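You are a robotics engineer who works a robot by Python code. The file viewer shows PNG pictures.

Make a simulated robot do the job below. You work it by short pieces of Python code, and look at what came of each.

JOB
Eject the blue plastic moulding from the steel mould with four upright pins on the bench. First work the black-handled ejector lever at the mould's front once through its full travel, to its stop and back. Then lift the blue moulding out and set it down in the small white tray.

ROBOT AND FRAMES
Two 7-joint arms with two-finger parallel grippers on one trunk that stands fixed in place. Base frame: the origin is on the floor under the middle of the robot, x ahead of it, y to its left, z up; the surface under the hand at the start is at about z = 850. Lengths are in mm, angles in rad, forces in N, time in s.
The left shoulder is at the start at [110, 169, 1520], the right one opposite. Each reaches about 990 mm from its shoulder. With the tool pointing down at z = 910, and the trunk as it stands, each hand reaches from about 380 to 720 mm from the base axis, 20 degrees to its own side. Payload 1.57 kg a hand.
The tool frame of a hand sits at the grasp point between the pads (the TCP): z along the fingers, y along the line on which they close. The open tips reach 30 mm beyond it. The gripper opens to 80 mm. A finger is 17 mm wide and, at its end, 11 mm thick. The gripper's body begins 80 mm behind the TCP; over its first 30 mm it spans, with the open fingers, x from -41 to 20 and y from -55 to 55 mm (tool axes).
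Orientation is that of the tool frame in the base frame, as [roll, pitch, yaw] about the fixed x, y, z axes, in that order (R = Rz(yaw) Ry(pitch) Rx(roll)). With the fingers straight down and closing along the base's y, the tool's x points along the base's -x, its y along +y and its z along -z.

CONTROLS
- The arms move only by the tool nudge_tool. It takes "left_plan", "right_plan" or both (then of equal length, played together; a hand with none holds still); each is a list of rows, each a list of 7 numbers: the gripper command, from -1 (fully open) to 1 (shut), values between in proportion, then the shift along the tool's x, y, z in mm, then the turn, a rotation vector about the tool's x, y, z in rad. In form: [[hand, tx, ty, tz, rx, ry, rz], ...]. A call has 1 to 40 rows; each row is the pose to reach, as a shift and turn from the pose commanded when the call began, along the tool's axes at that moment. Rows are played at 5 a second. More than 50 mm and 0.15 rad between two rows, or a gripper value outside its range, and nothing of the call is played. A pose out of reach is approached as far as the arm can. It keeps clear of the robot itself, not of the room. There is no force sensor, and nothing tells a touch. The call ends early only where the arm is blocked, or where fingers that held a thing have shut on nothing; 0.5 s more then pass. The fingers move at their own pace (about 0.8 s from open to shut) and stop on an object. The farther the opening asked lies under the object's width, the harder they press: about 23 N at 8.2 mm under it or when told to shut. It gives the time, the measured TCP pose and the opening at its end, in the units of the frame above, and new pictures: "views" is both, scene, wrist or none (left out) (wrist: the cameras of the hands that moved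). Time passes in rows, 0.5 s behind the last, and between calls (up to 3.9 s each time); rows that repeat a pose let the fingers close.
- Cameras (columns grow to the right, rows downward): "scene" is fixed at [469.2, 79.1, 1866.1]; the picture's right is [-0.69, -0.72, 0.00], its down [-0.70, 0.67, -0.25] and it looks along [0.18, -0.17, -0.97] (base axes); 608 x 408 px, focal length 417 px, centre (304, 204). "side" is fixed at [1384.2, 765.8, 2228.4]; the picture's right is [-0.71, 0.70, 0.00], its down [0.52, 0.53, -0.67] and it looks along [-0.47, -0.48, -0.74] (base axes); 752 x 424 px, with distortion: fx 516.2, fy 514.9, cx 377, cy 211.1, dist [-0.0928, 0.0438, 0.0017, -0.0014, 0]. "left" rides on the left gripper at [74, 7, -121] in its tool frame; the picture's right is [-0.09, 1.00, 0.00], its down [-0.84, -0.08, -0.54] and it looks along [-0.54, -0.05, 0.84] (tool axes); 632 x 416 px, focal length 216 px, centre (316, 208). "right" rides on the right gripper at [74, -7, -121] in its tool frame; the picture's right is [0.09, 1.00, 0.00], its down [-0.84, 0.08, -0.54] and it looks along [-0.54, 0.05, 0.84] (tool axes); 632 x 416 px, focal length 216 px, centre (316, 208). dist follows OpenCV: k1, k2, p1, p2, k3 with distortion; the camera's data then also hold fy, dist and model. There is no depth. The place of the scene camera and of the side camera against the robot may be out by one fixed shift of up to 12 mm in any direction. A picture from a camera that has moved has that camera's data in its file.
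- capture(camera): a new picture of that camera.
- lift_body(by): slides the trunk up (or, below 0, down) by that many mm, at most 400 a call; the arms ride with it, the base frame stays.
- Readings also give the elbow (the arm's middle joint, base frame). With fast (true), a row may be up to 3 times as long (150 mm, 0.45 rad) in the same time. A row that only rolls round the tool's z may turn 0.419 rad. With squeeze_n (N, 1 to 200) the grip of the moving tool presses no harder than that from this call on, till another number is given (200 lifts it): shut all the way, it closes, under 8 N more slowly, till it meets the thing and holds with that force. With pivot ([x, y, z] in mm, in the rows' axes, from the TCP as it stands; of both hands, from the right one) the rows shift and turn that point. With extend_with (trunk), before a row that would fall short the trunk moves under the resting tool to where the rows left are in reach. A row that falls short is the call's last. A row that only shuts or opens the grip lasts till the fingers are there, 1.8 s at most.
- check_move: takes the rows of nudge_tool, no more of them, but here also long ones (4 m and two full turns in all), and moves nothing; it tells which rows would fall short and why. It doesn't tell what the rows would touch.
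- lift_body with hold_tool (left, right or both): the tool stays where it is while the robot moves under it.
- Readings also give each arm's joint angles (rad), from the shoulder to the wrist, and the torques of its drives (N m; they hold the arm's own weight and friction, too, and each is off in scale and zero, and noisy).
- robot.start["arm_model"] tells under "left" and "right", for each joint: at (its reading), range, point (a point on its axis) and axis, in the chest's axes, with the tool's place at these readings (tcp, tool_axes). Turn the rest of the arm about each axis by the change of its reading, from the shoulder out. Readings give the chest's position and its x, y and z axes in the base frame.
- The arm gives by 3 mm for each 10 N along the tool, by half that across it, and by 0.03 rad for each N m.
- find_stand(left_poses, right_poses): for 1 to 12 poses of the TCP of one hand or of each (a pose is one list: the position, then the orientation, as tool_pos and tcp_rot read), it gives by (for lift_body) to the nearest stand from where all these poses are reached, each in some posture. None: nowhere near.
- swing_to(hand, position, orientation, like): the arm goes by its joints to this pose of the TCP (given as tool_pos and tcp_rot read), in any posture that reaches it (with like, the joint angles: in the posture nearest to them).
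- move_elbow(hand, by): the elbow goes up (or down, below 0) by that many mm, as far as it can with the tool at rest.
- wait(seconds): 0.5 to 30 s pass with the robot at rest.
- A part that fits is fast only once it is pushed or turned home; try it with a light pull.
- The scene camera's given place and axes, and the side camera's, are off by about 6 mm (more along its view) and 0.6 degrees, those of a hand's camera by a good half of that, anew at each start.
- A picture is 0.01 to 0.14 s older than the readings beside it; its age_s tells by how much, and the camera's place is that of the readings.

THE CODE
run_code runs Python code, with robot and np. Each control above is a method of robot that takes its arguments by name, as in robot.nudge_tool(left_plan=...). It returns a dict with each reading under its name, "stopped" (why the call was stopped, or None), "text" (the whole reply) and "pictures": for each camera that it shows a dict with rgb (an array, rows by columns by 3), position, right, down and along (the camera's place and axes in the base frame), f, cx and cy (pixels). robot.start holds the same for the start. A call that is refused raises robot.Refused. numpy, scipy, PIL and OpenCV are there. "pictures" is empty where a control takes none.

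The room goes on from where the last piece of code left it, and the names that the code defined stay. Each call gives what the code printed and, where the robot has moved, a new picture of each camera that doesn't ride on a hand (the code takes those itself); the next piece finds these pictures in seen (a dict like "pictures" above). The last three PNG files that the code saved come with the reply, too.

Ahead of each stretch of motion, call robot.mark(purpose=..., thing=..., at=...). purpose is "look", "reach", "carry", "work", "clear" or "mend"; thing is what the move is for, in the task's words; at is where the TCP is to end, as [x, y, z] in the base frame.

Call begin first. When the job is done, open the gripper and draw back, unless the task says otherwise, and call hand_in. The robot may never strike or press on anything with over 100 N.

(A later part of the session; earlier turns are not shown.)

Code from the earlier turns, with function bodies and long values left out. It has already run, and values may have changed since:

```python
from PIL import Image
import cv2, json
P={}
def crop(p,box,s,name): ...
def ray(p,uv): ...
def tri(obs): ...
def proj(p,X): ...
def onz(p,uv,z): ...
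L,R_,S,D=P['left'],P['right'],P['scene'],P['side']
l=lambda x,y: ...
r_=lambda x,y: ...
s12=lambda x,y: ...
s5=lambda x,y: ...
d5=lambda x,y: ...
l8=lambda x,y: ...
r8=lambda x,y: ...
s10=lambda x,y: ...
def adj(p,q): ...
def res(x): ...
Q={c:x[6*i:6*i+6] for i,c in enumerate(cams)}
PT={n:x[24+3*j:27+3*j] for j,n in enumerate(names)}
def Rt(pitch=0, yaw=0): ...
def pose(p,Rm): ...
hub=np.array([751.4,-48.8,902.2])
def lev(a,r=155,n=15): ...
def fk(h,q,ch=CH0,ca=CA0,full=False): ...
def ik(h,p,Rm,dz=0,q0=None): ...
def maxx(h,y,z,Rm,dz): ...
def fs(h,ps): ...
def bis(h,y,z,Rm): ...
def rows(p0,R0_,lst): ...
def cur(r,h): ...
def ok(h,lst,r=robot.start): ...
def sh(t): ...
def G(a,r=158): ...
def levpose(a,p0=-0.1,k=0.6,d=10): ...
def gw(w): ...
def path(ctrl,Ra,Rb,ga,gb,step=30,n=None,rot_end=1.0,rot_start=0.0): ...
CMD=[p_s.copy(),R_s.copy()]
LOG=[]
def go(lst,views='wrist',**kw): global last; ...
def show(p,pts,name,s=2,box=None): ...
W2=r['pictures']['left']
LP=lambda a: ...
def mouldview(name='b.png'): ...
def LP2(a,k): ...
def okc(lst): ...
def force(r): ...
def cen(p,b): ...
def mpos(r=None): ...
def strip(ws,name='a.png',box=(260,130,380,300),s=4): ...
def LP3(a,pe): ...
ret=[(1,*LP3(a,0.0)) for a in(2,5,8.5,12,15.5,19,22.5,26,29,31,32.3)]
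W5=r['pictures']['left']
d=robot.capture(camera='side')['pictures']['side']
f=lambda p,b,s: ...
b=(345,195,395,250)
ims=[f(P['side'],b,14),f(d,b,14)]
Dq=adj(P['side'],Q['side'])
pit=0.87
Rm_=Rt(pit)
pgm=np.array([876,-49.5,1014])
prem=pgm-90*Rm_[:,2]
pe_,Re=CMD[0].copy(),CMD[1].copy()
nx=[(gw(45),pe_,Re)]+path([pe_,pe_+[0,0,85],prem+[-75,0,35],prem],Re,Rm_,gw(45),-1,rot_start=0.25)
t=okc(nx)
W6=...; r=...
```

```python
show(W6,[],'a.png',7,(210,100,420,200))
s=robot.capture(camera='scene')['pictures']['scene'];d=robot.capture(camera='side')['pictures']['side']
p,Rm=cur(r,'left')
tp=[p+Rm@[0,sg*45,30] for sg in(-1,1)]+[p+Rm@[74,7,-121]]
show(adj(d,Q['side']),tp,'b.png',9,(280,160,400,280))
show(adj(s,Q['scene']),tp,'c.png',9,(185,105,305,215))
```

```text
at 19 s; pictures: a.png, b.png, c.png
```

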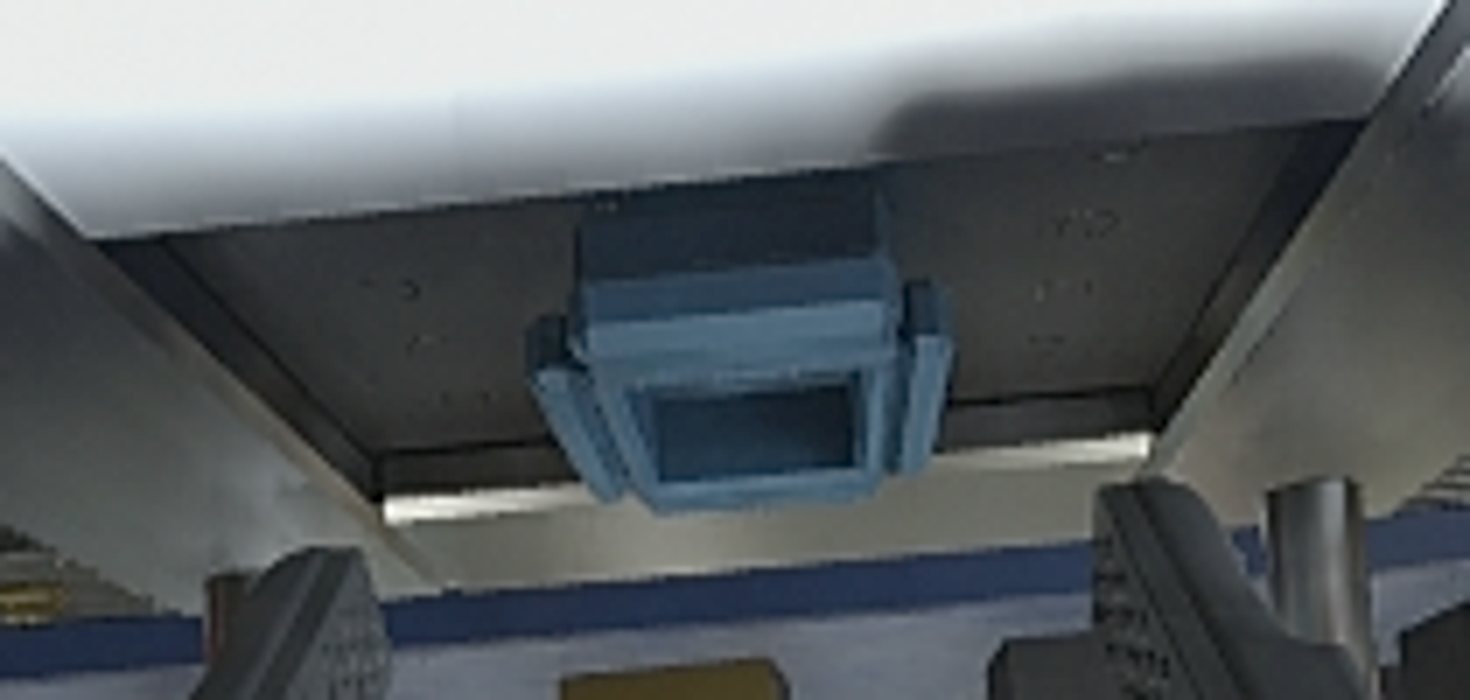

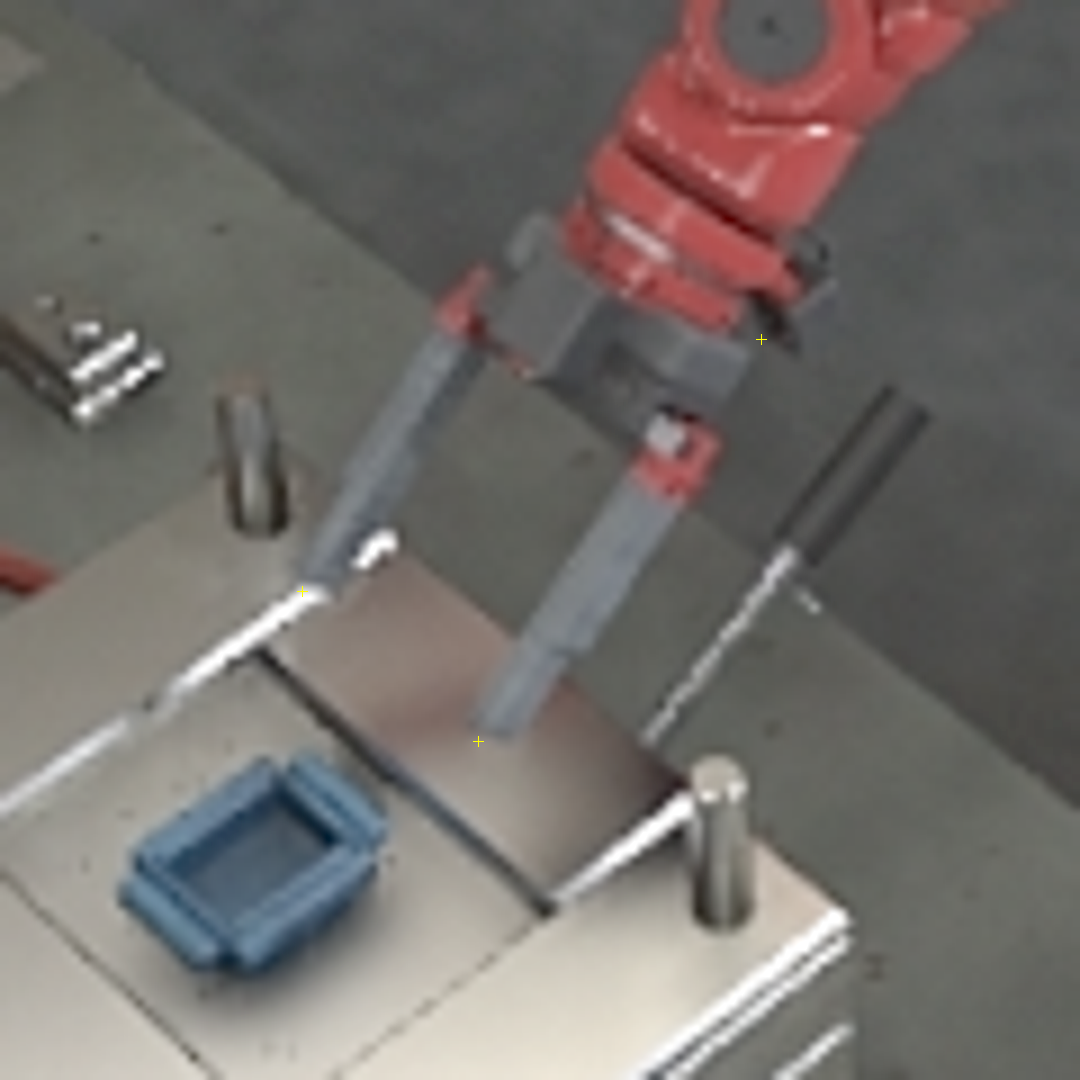

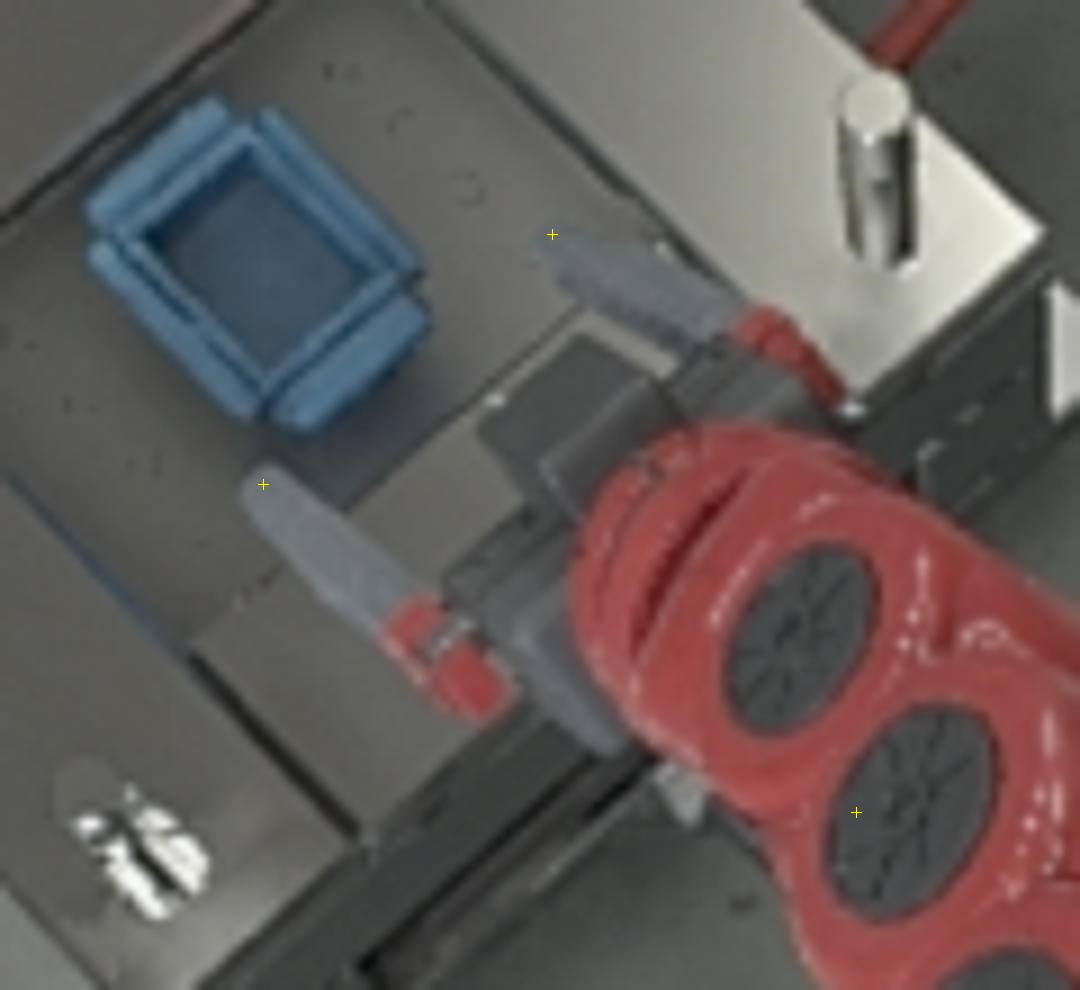

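```python
Sq,Dq=adj(s,Q['scene']),adj(d,Q['side'])
w=lambda x,y:(W6,(210+x/7,100+y/7));s9=lambda x,y:(Sq,(185+x/9,105+y/9));d9=lambda x,y:(Dq,(280+x/9,160+y/9))
for n,o in dict(rn=[w(530,368),s9(420,265),d9(265,758)],ln=[w(952,337),s9(250,420),d9(378,850)],rf=[w(600,498),s9(270,107),d9(132,855)],lf=[w(922,472),s9(92,258),d9(245,965)],
   in_rn=[w(632,393),s9(373,275),d9(283,788)],in_ln=[w(862,372),s9(268,378),d9(337,840)],in_rf=[w(660,484),s9(250,147),d9(170,868)],in_lf=[w(857,466),s9(143,235),d9(222,926)]).items():
    print(n,tri(o),tri(o[:2]))
def onx(p,uv,x):
    o,dd=ray(p,uv);return (o+dd*(x-o[0])/dd[0]).round(1)
for uv in((383,455),(1150,388),(385,525),(1148,455)):print('pocket',onx(*w(*uv),953))
for uv in((535,320),(940,283),(530,368),(952,337)):print('flange',onx(*w(*uv),868))
for uv in((582,200),(885,170)):print('body',onx(*w(*uv),868))
for x_,z_ in((876,1016),(880,1016),(884,1016),(888,1016)):
  for pp in(0.87,0.92,0.97):
    print(x_,pp,fs('left',[pose([x_,-50,z_],Rt(pp))]),okc([(-1,np.array([x_,-50,z_]),Rt(pp))])[75:200])
```

```text
rn (array([ 866.2,  -78. , 1007.4]), [0.7, 1.4, 1.4]) (array([ 866.6,  -77.5, 1006.5]), [0.8, 0.8])
ln (array([ 864.2,  -20.4, 1009.2]), [0.5, 1.1, 1.6]) (array([ 864. ,  -19.8, 1008.7]), [0.4, 0.4])
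rf (array([ 923.9,  -77.6, 1008.1]), [0.6, 0.3, 0.3]) (array([ 924.3,  -77.6, 1007.8]), [0.4, 0.4])
lf (array([ 924.5,  -19.3, 1007.2]), [1.3, 0.4, 1.5]) (array([ 923.9,  -20. , 1008.2]), [0.5, 0.5])
in_rn (array([ 870.9,  -65. , 1009.7]), [0.3, 1.1, 1.0]) (array([ 871.2,  -65.5, 1009.8]), [0.7, 0.7])
in_ln (array([ 870.6,  -32. , 1009.7]), [0.4, 2.8, 2.5]) (array([ 868.6,  -31. , 1010.5]), [1.4, 1.4])
in_rf (array([ 918.5,  -66.1, 1008.1]), [0.2, 1.3, 1.1]) (array([ 919.4,  -66.6, 1007.8]), [0.6, 0.6])
in_lf (array([ 920.2,  -32.8, 1007.9]), [1.2, 0.4, 1.5]) (array([ 919.9,  -32.2, 1007.6]), [0.4, 0.4])
pocket [ 953.  -123.7  985.9]
pocket [953.   27.6 986.4]
pocket [ 953.  -124.  1000.2]
pocket [953.   25.8 999.7]
flange [868.  -77.5 999. ]
flange [868.  -20.6 999.2]
flange [ 868.   -78.6 1006. ]
flange [ 868.   -19.7 1007.2]
body [868.  -69.7 981.9]
body [868.  -26.7 981.8]
876 0.87 -300.0  this posture; short by 38.0 mm and 0.0 rad; the last pose is in reach with the trunk moved by -150.0 mm; with extend_with th
876 0.92 -300.0  this posture; short by 35.0 mm and 0.017 rad; the last pose is in reach with the trunk moved by -150.0 mm; with extend_with 
876 0.97 -300.0  this posture; short by 33.0 mm and 0.035 rad; the last pose is in reach with the trunk moved by -100.0 mm; with extend_with 
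880 0.87 -200.0  this posture; short by 41.0 mm and 0.0 rad; the last pose is in reach with the trunk moved by -200.0 mm; with extend_with th
880 0.92 -300.0  this posture; short by 39.0 mm and 0.017 rad; the last pose is in reach with the trunk moved by -150.0 mm; with extend_with 
880 0.97 -300.0  this posture; short by 38.0 mm and 0.035 rad; the last pose is in reach with the trunk moved by -100.0 mm; with extend_with 
884 0.87 -200.0  this posture; short by 45.0 mm and 0.0 rad; no clear posture reaches the last pose from here; with extend_with the robot loo
884 0.92 -300.0  this posture; short by 44.0 mm and 0.017 rad; the last pose is in reach with the trunk moved by -150.0 mm; with extend_with 
884 0.97 -300.0  this posture; short by 41.0 mm and 0.035 rad; the last pose is in reach with the trunk moved by -150.0 mm; with extend_with 
888 0.87 None  this posture; short by 49.0 mm and 0.0 rad; no clear posture reaches the last pose from here; with extend_with the robot loo
888 0.92 -300.0  this posture; short by 47.0 mm and 0.017 rad; the last pose is in reach with the trunk moved by -200.0 mm; with extend_with 
888 0.97 -300.0  this posture; short by 44.0 mm and 0.052 rad; the last pose is in reach with the trunk moved by -150.0 mm; with extend_with
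at 19 s; pictures: scene, side
```

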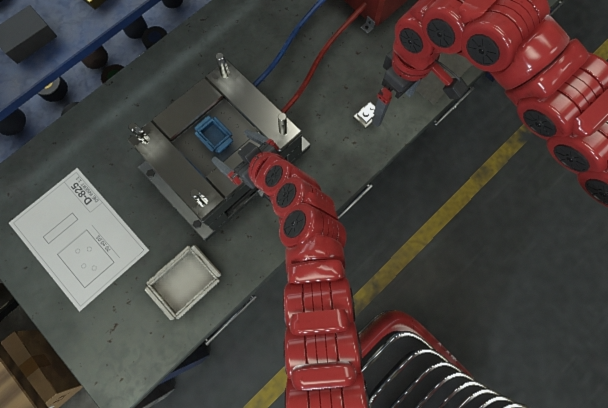

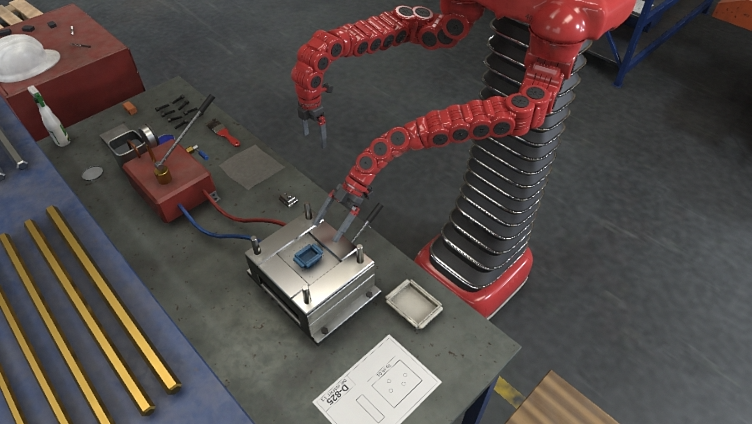

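```python
pit=0.9;Rm_=Rt(pit);pgm=np.array([878,-49.3,1016])
robot.mark(purpose='reach',thing='blue plastic moulding',at=[float(a) for a in pgm])
r=robot.lift_body(by=-180,hold_tool='left');last=r
print(r['text'])
CMD[0],CMD[1]=cur(r,'left')
ap=path([CMD[0],pgm],CMD[1],Rm_,-1,-1,n=6)
print(okc(ap))
W7=robot.capture(camera='left')['pictures']['left']
ML=[np.array(a) for a in([865,-78,1008],[865,-20,1008],[924,-78,1008],[924,-20,1008])]
show(W7,ML,'a.png')
```

```text
t: 21.9
left_tool_pos: [807.6, -51.3, 1070.7]
left_tcp_rot: [3.134, 0.87, 3.138]
left_gripper_width: 78.1
left_joint angles: [0.468, 0.654, -0.611, -0.033, -0.302, -0.323, 0.942]
left_joint torques: [0.07, 9.88, 3.23, 3.81, -0.92, 0.4, 0.04]
left_elbow: [459.0, 68.6, 1251.2]
right_tool_pos: [639.1, -316.0, 986.6]
right_tcp_rot: [3.14, -0.003, -3.141]
right_gripper_width: 80.2
right_joint angles: [1.171, 0.597, -0.586, 0.047, 0.208, -0.611, 0.049]
right_joint torques: [-0.01, 8.49, 2.14, 3.45, -0.1, -0.12, -0.05]
right_elbow: [440.4, -324.9, 1240.1]
trunk travel left (down, up): [-654.0, 236.0]
chest position: [4.0, -0.9, 1252.1]
chest axes: [[1.0, 0.0, -0.0035], [0.0, 1.0, 0.001], [0.0035, -0.001, 1.0]]
every row is in reach
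at 22 s; pictures: scene, side, a.png
```

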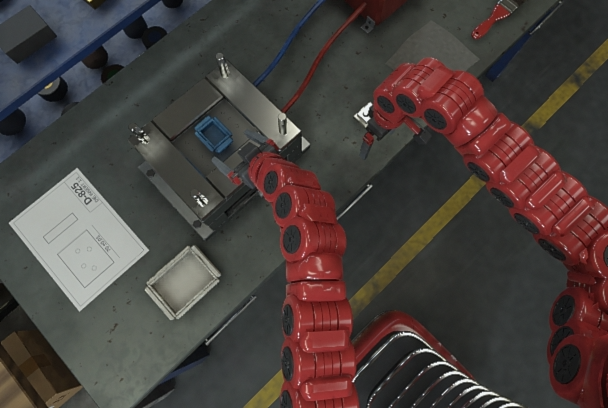

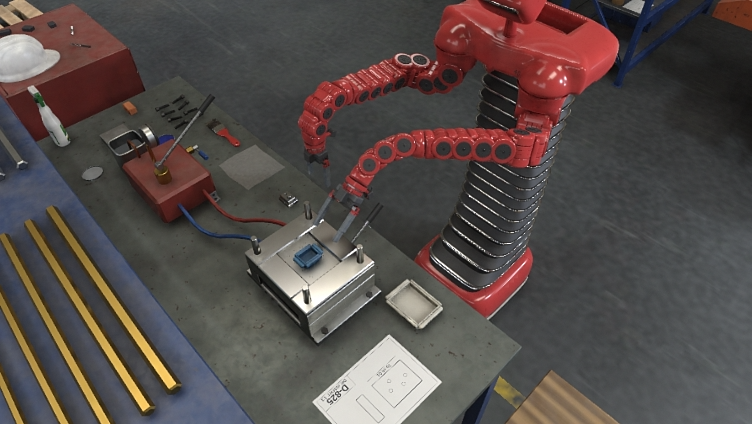

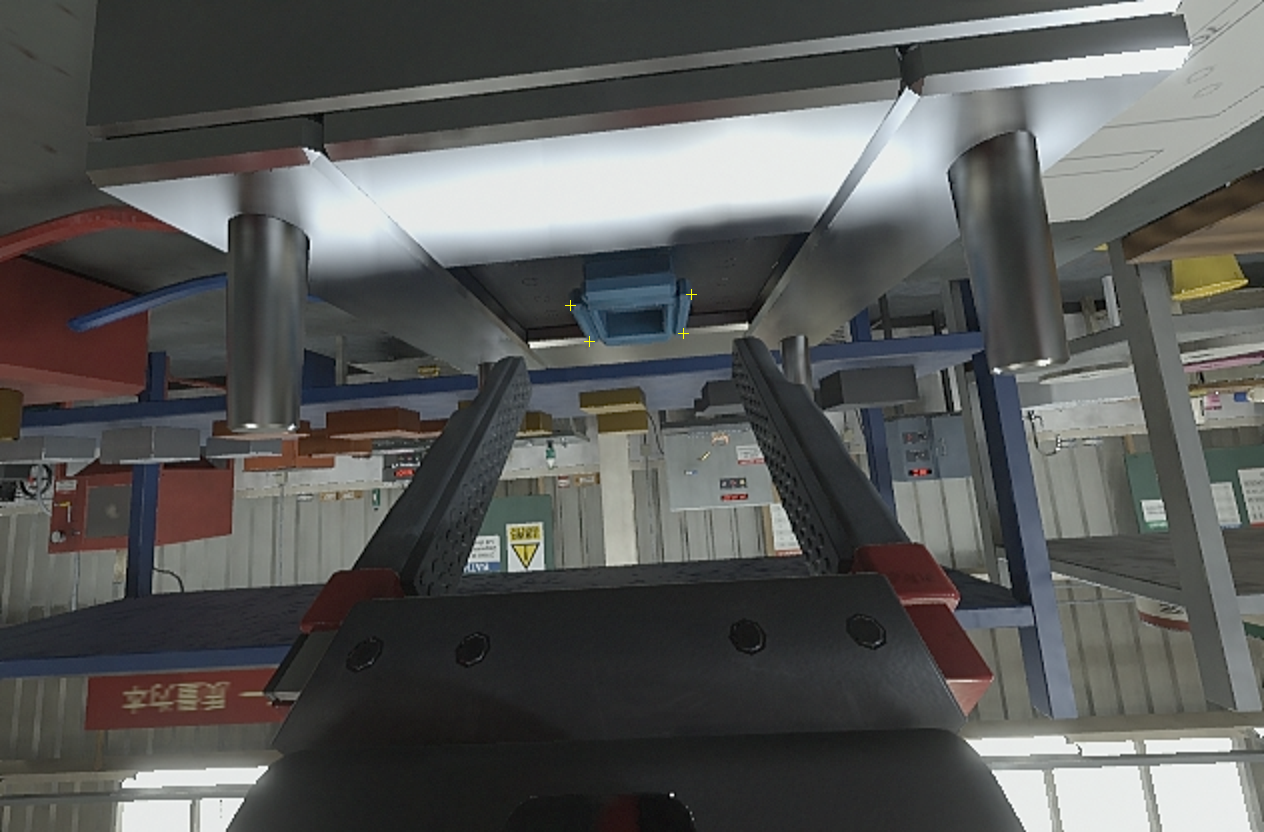

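```python
def ony(p,uv,y):
    o,dd=ray(p,uv);return (o+dd*(y-o[1])/dd[1]).round(1)
Rq=adj(R_,Q['right'])
for uv in((492,513),(715,243),(545,545),(812,248)):print(ony(Rq,r8(*uv)[1],289.3))
show(W2,[PT[k] for k in('t_nr','t_nl','t_fl','t_fr')]+[PT[k]*[1,1,0]+[0,0,853] for k in('t_nl','t_fl')],'a.png',7,(455,165,625,270))
put=np.array([726.4-16.5,230.1,886])
for zt in(1135,1125):
  cp=path([pgm,pgm+[-2,0,45],[850,-35,zt+5],[800,110,zt+10],[735,225,1060],put+[0,0,80],put+[0,0,35]],Rm_,Rm_,1,1)
  print(len(cp),okc(ap+cp+[(1,put,Rm_)]))
for g_,p_,R__ in cp:print(p_.round())
```

```text
[770.7 289.3 859.9]
[687.8 289.3 858.2]
[771.7 289.3 875.6]
[681.6 289.3 875.9]
19 every row is in reach
19 every row is in reach
[ 877.  -49. 1028.]
[ 875.  -49. 1045.]
[ 872.  -47. 1066.]
[ 864.  -43. 1092.]
[ 853.  -30. 1115.]
[ 840.   -2. 1128.]
[ 827.   31. 1132.]
[ 815.   66. 1132.]
[ 801.  101. 1126.]
[ 785.  134. 1115.]
[ 769.  165. 1099.]
[ 753.  192. 1079.]
[ 739.  213. 1055.]
[ 727.  226. 1027.]
[719. 228. 998.]
[714. 229. 972.]
[711. 230. 950.]
[710. 230. 933.]
[710. 230. 921.]
at 22 s; pictures: scene, side, a.png
```

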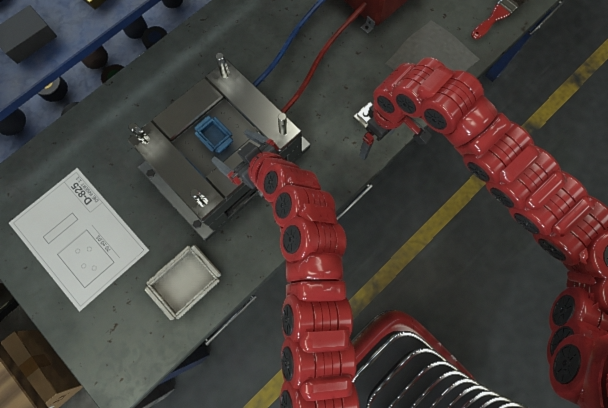

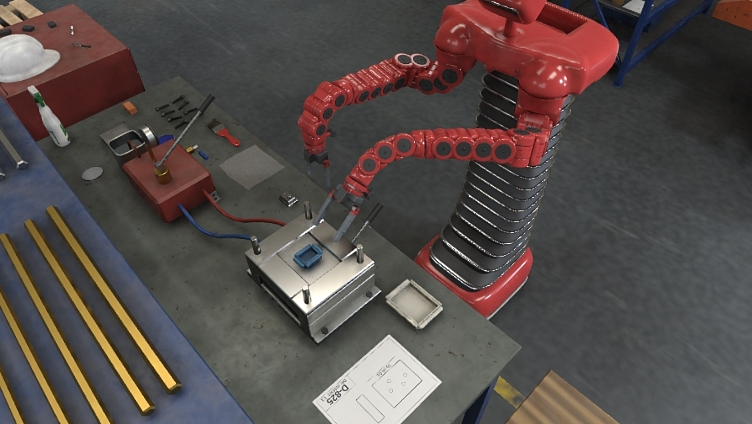

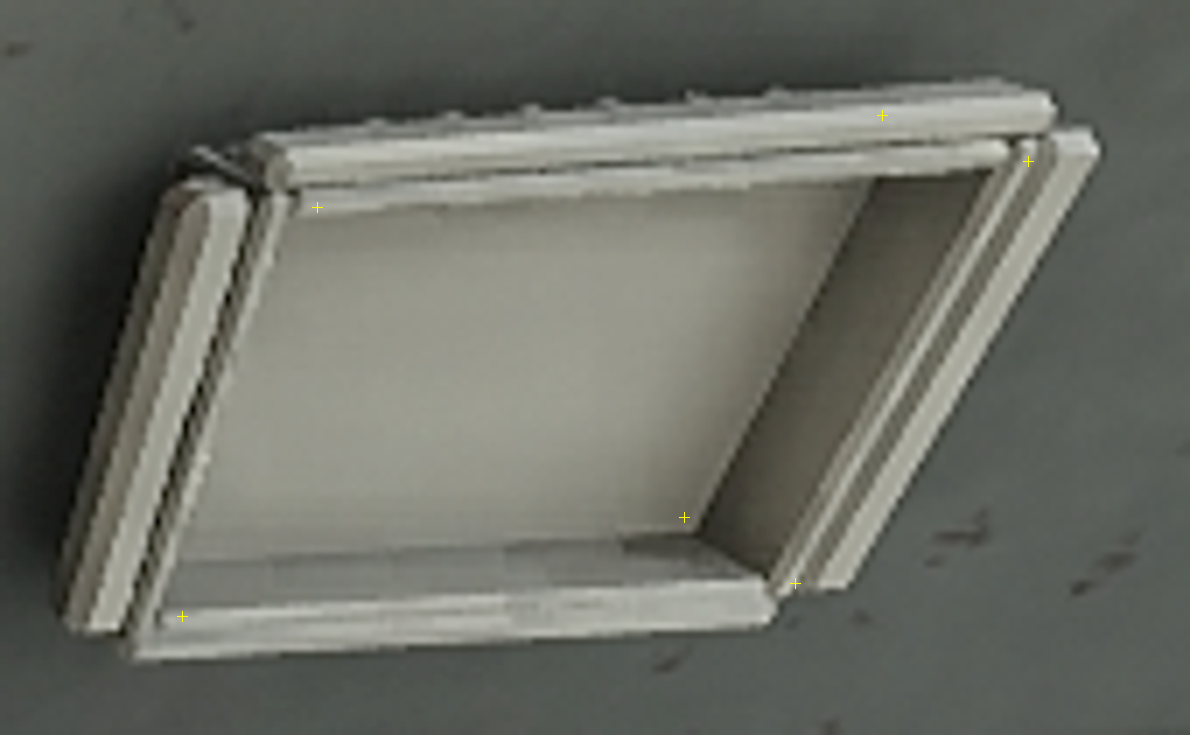

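```python
r=go(ap)
W8=r['pictures']['left'];show(W8,ML,'a.png')
s=robot.capture(camera='scene')['pictures']['scene'];d=robot.capture(camera='side')['pictures']['side']
show(d,[],'b.png',9,(270,180,380,290))
show(s,[],'c.png',9,(175,95,285,205))
```

```text
stopped None t 23.6 pos [ 878.6  -49.8 1015.1] err [ 0.6 -0.5 -0.9] rerr [-0.004  0.005 -0.003] w 78.1
  q [-0.042, 0.553, -0.232, -0.031, -0.525, -0.258, 0.757] tau [0.04, 17.51, -0.23, 3.9, -0.84, 0.48, 0.02] chest [4.2, -1.6, 1254.3]
at 24 s; pictures: scene, side, a.png, b.png, c.png
```

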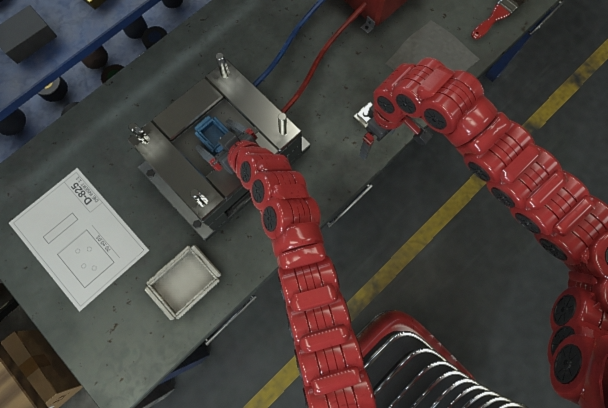

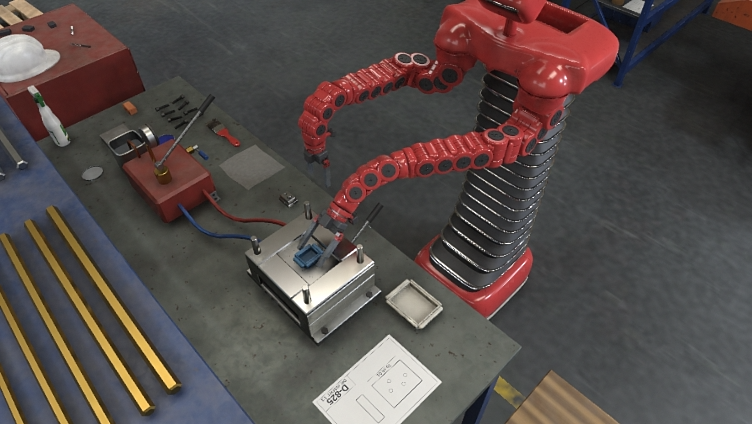

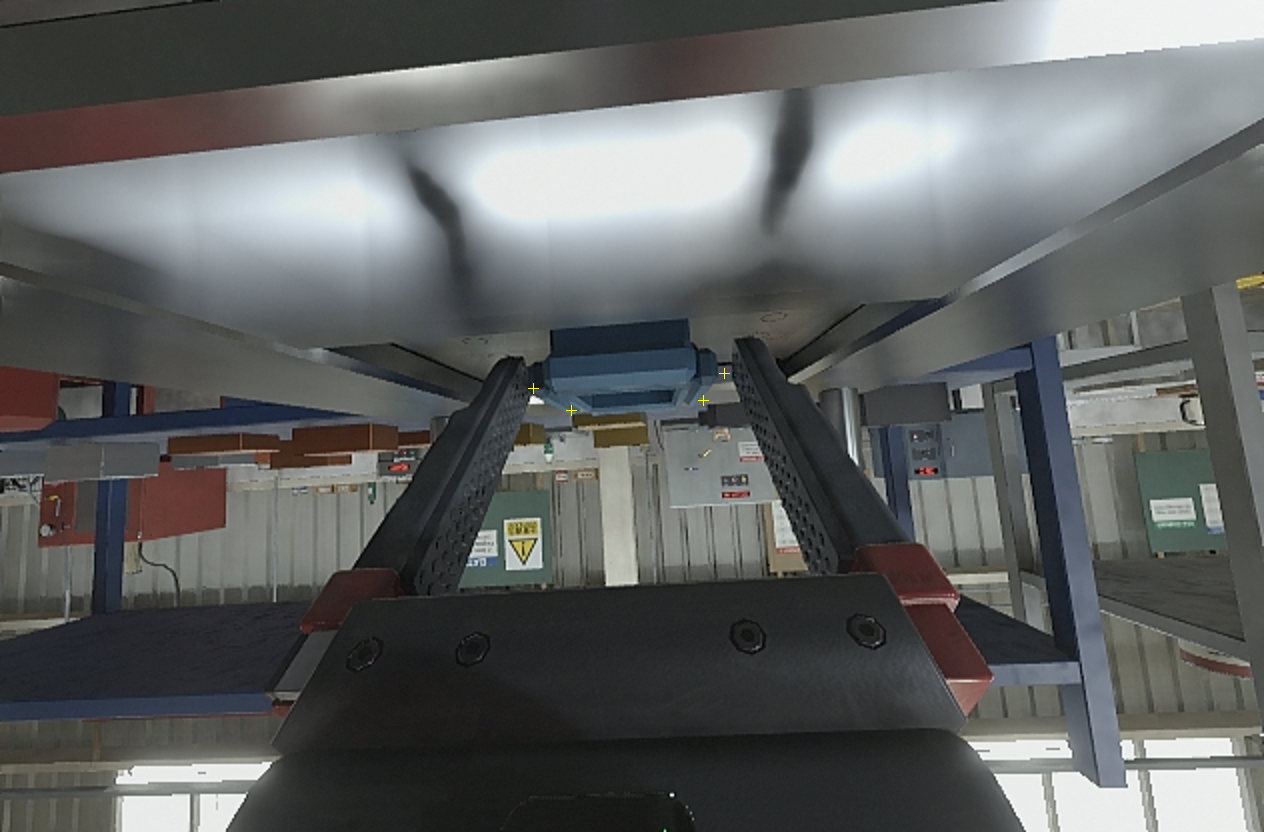

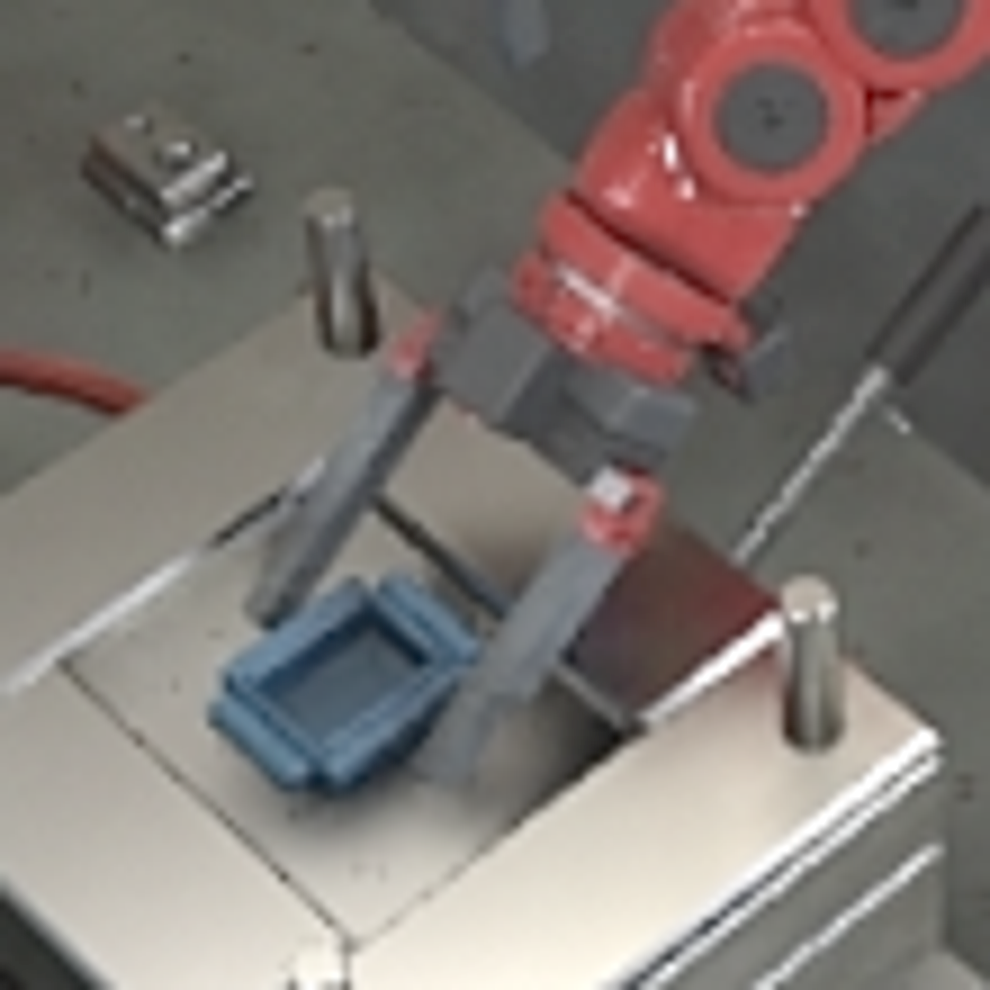

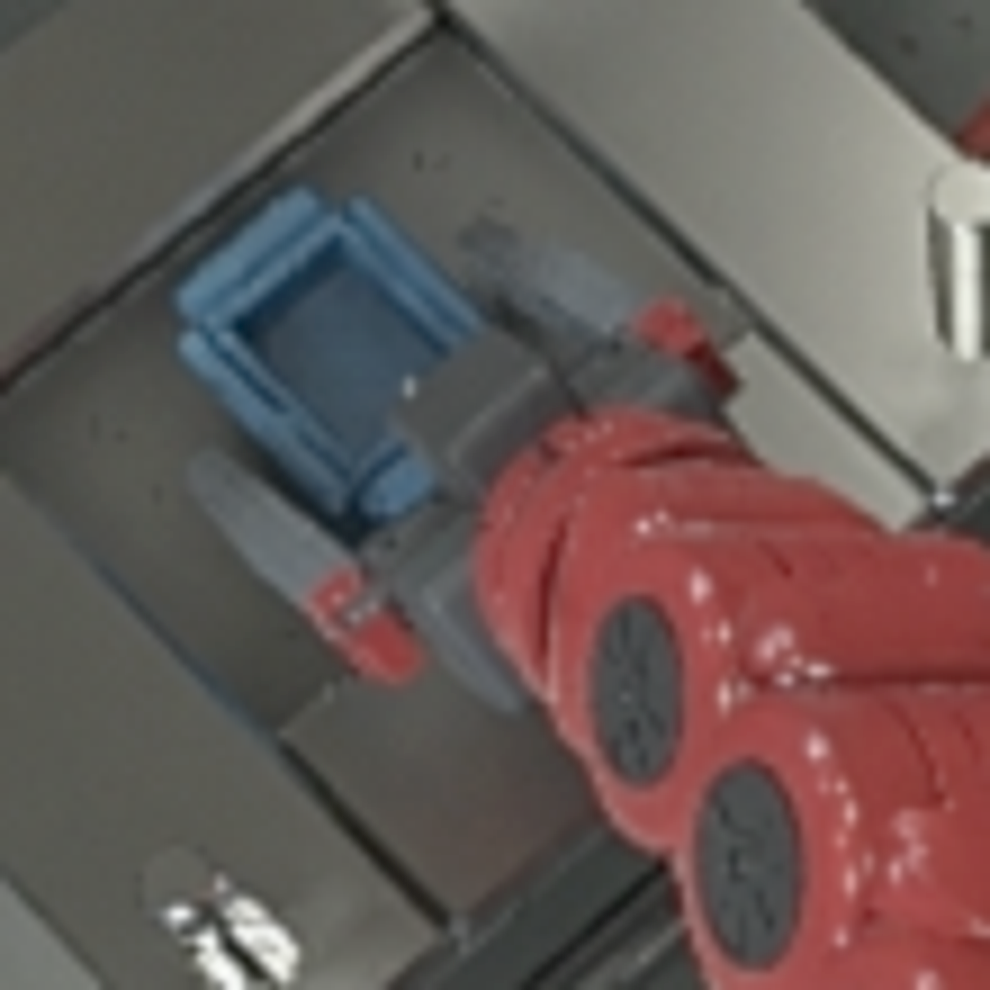

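```python
r=go([(1,pgm,Rm_)],squeeze_n=16)
W9=r['pictures']['left'];pgrip=cur(r,'left')[0]
if 50<r['left_gripper_width']<62 and not r['stopped']:
    robot.mark(purpose='carry',thing='blue plastic moulding',at=[float(a) for a in put])
    r=go([(1,pgm+[0,0,z_],Rm_) for z_ in(4,12,24,38)])
W10=r['pictures']['left'];show(W10,[],'a.png')
strip([W9,W10],'c.png',(235,130,395,250),4)
d=robot.capture(camera='side')['pictures']['side'];show(d,[],'b.png',9,(270,180,380,290))
```

```text
stopped None t 25.8 pos [ 878.4  -50.5 1016. ] err [ 0.4 -1.2  0. ] rerr [-0.003  0.005 -0.001] w 44.4
  q [-0.056, 0.555, -0.223, -0.031, -0.525, -0.258, 0.756] tau [0.24, 12.86, -0.68, 0.28, -0.37, -0.63, 0.03] chest [4.0, -1.5, 1254.3]
at 26 s; pictures: scene, side, a.png, c.png, b.png
```

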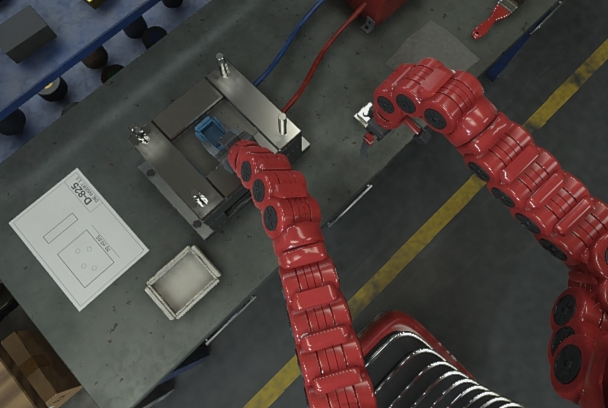

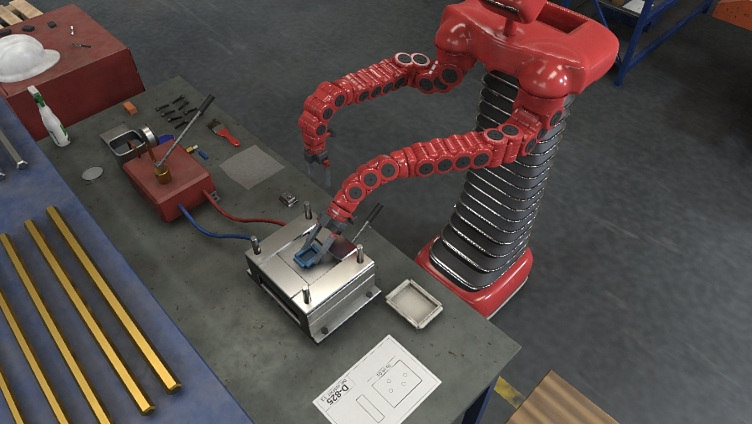

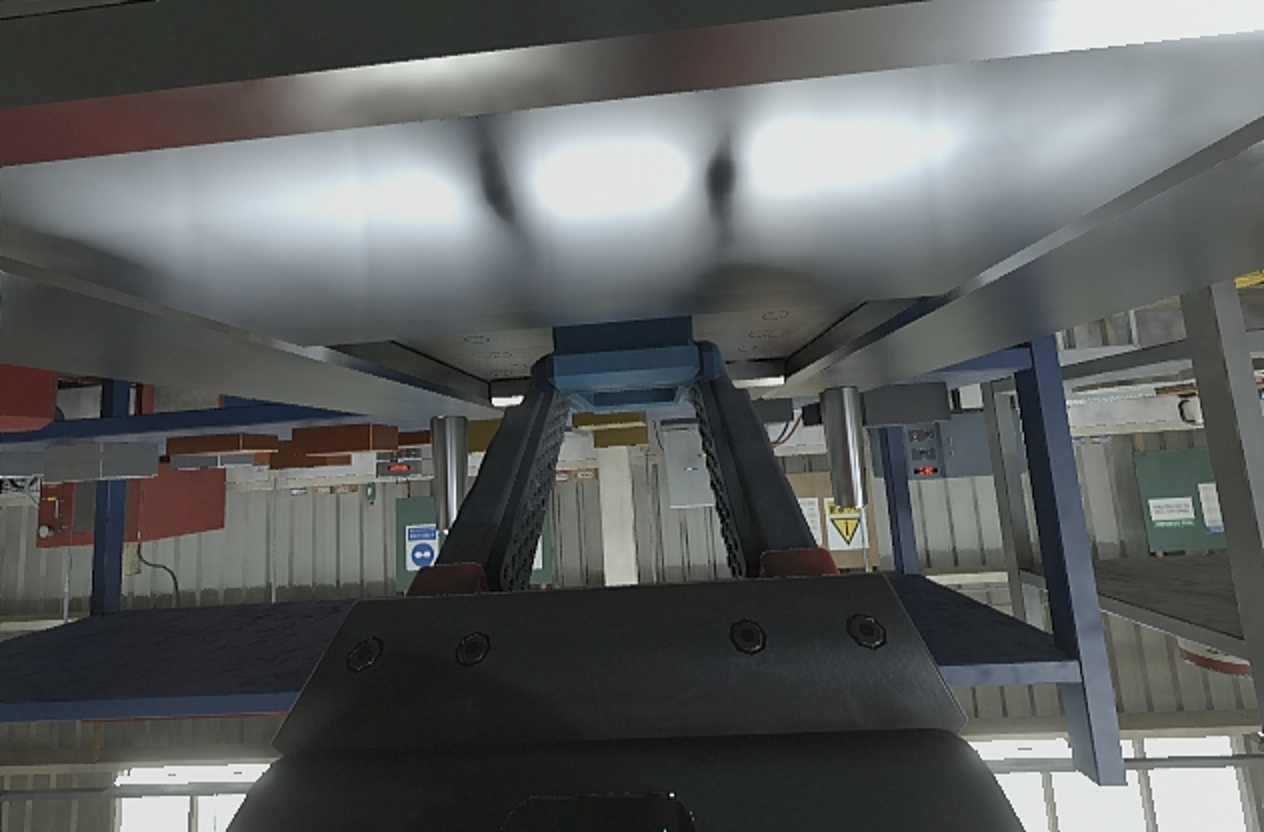

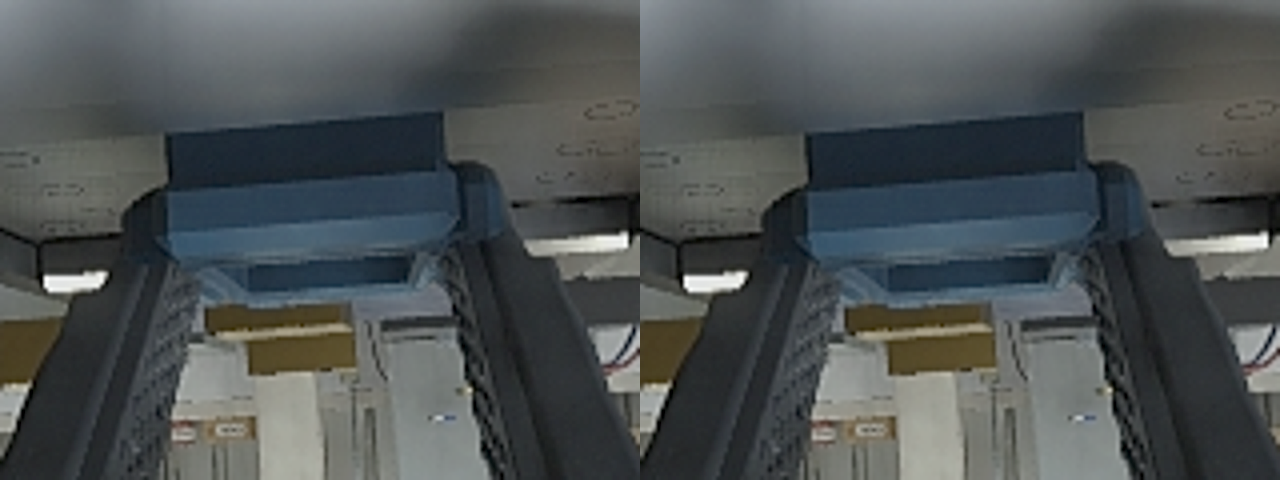

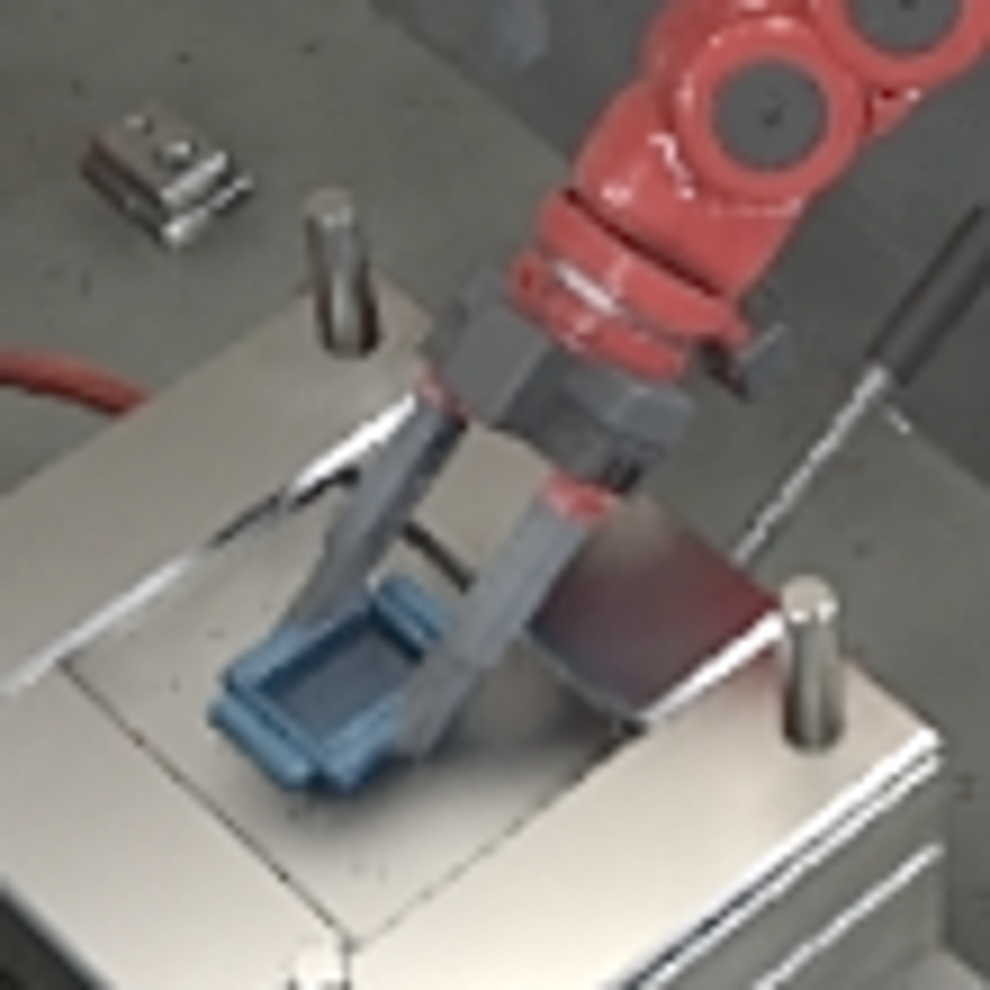

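```python
robot.mark(purpose='carry',thing='blue plastic moulding',at=[float(a) for a in put])
r=go([(1,pgm+[0,0,z_],Rm_) for z_ in(4,12,24,38)])
W10=r['pictures']['left'];show(W10,[],'a.png')
strip([W9,W10],'c.png',(235,130,395,250),4)
d=robot.capture(camera='side')['pictures']['side'];show(d,[],'b.png',9,(270,180,380,290))
```

```text
stopped None t 27.1 pos [ 879.1  -49.  1052.5] err [ 1.1  0.3 -1.5] rerr [-0.002  0.005  0.002] w 44.4
  q [-0.024, 0.559, -0.243, 0.005, -0.457, -0.304, 0.667] tau [-0.71, 16.89, 0.43, 4.34, -0.63, 0.55, 0.03] chest [4.9, -1.0, 1250.6]
at 27 s; pictures: scene, side, a.png, c.png, b.png
```

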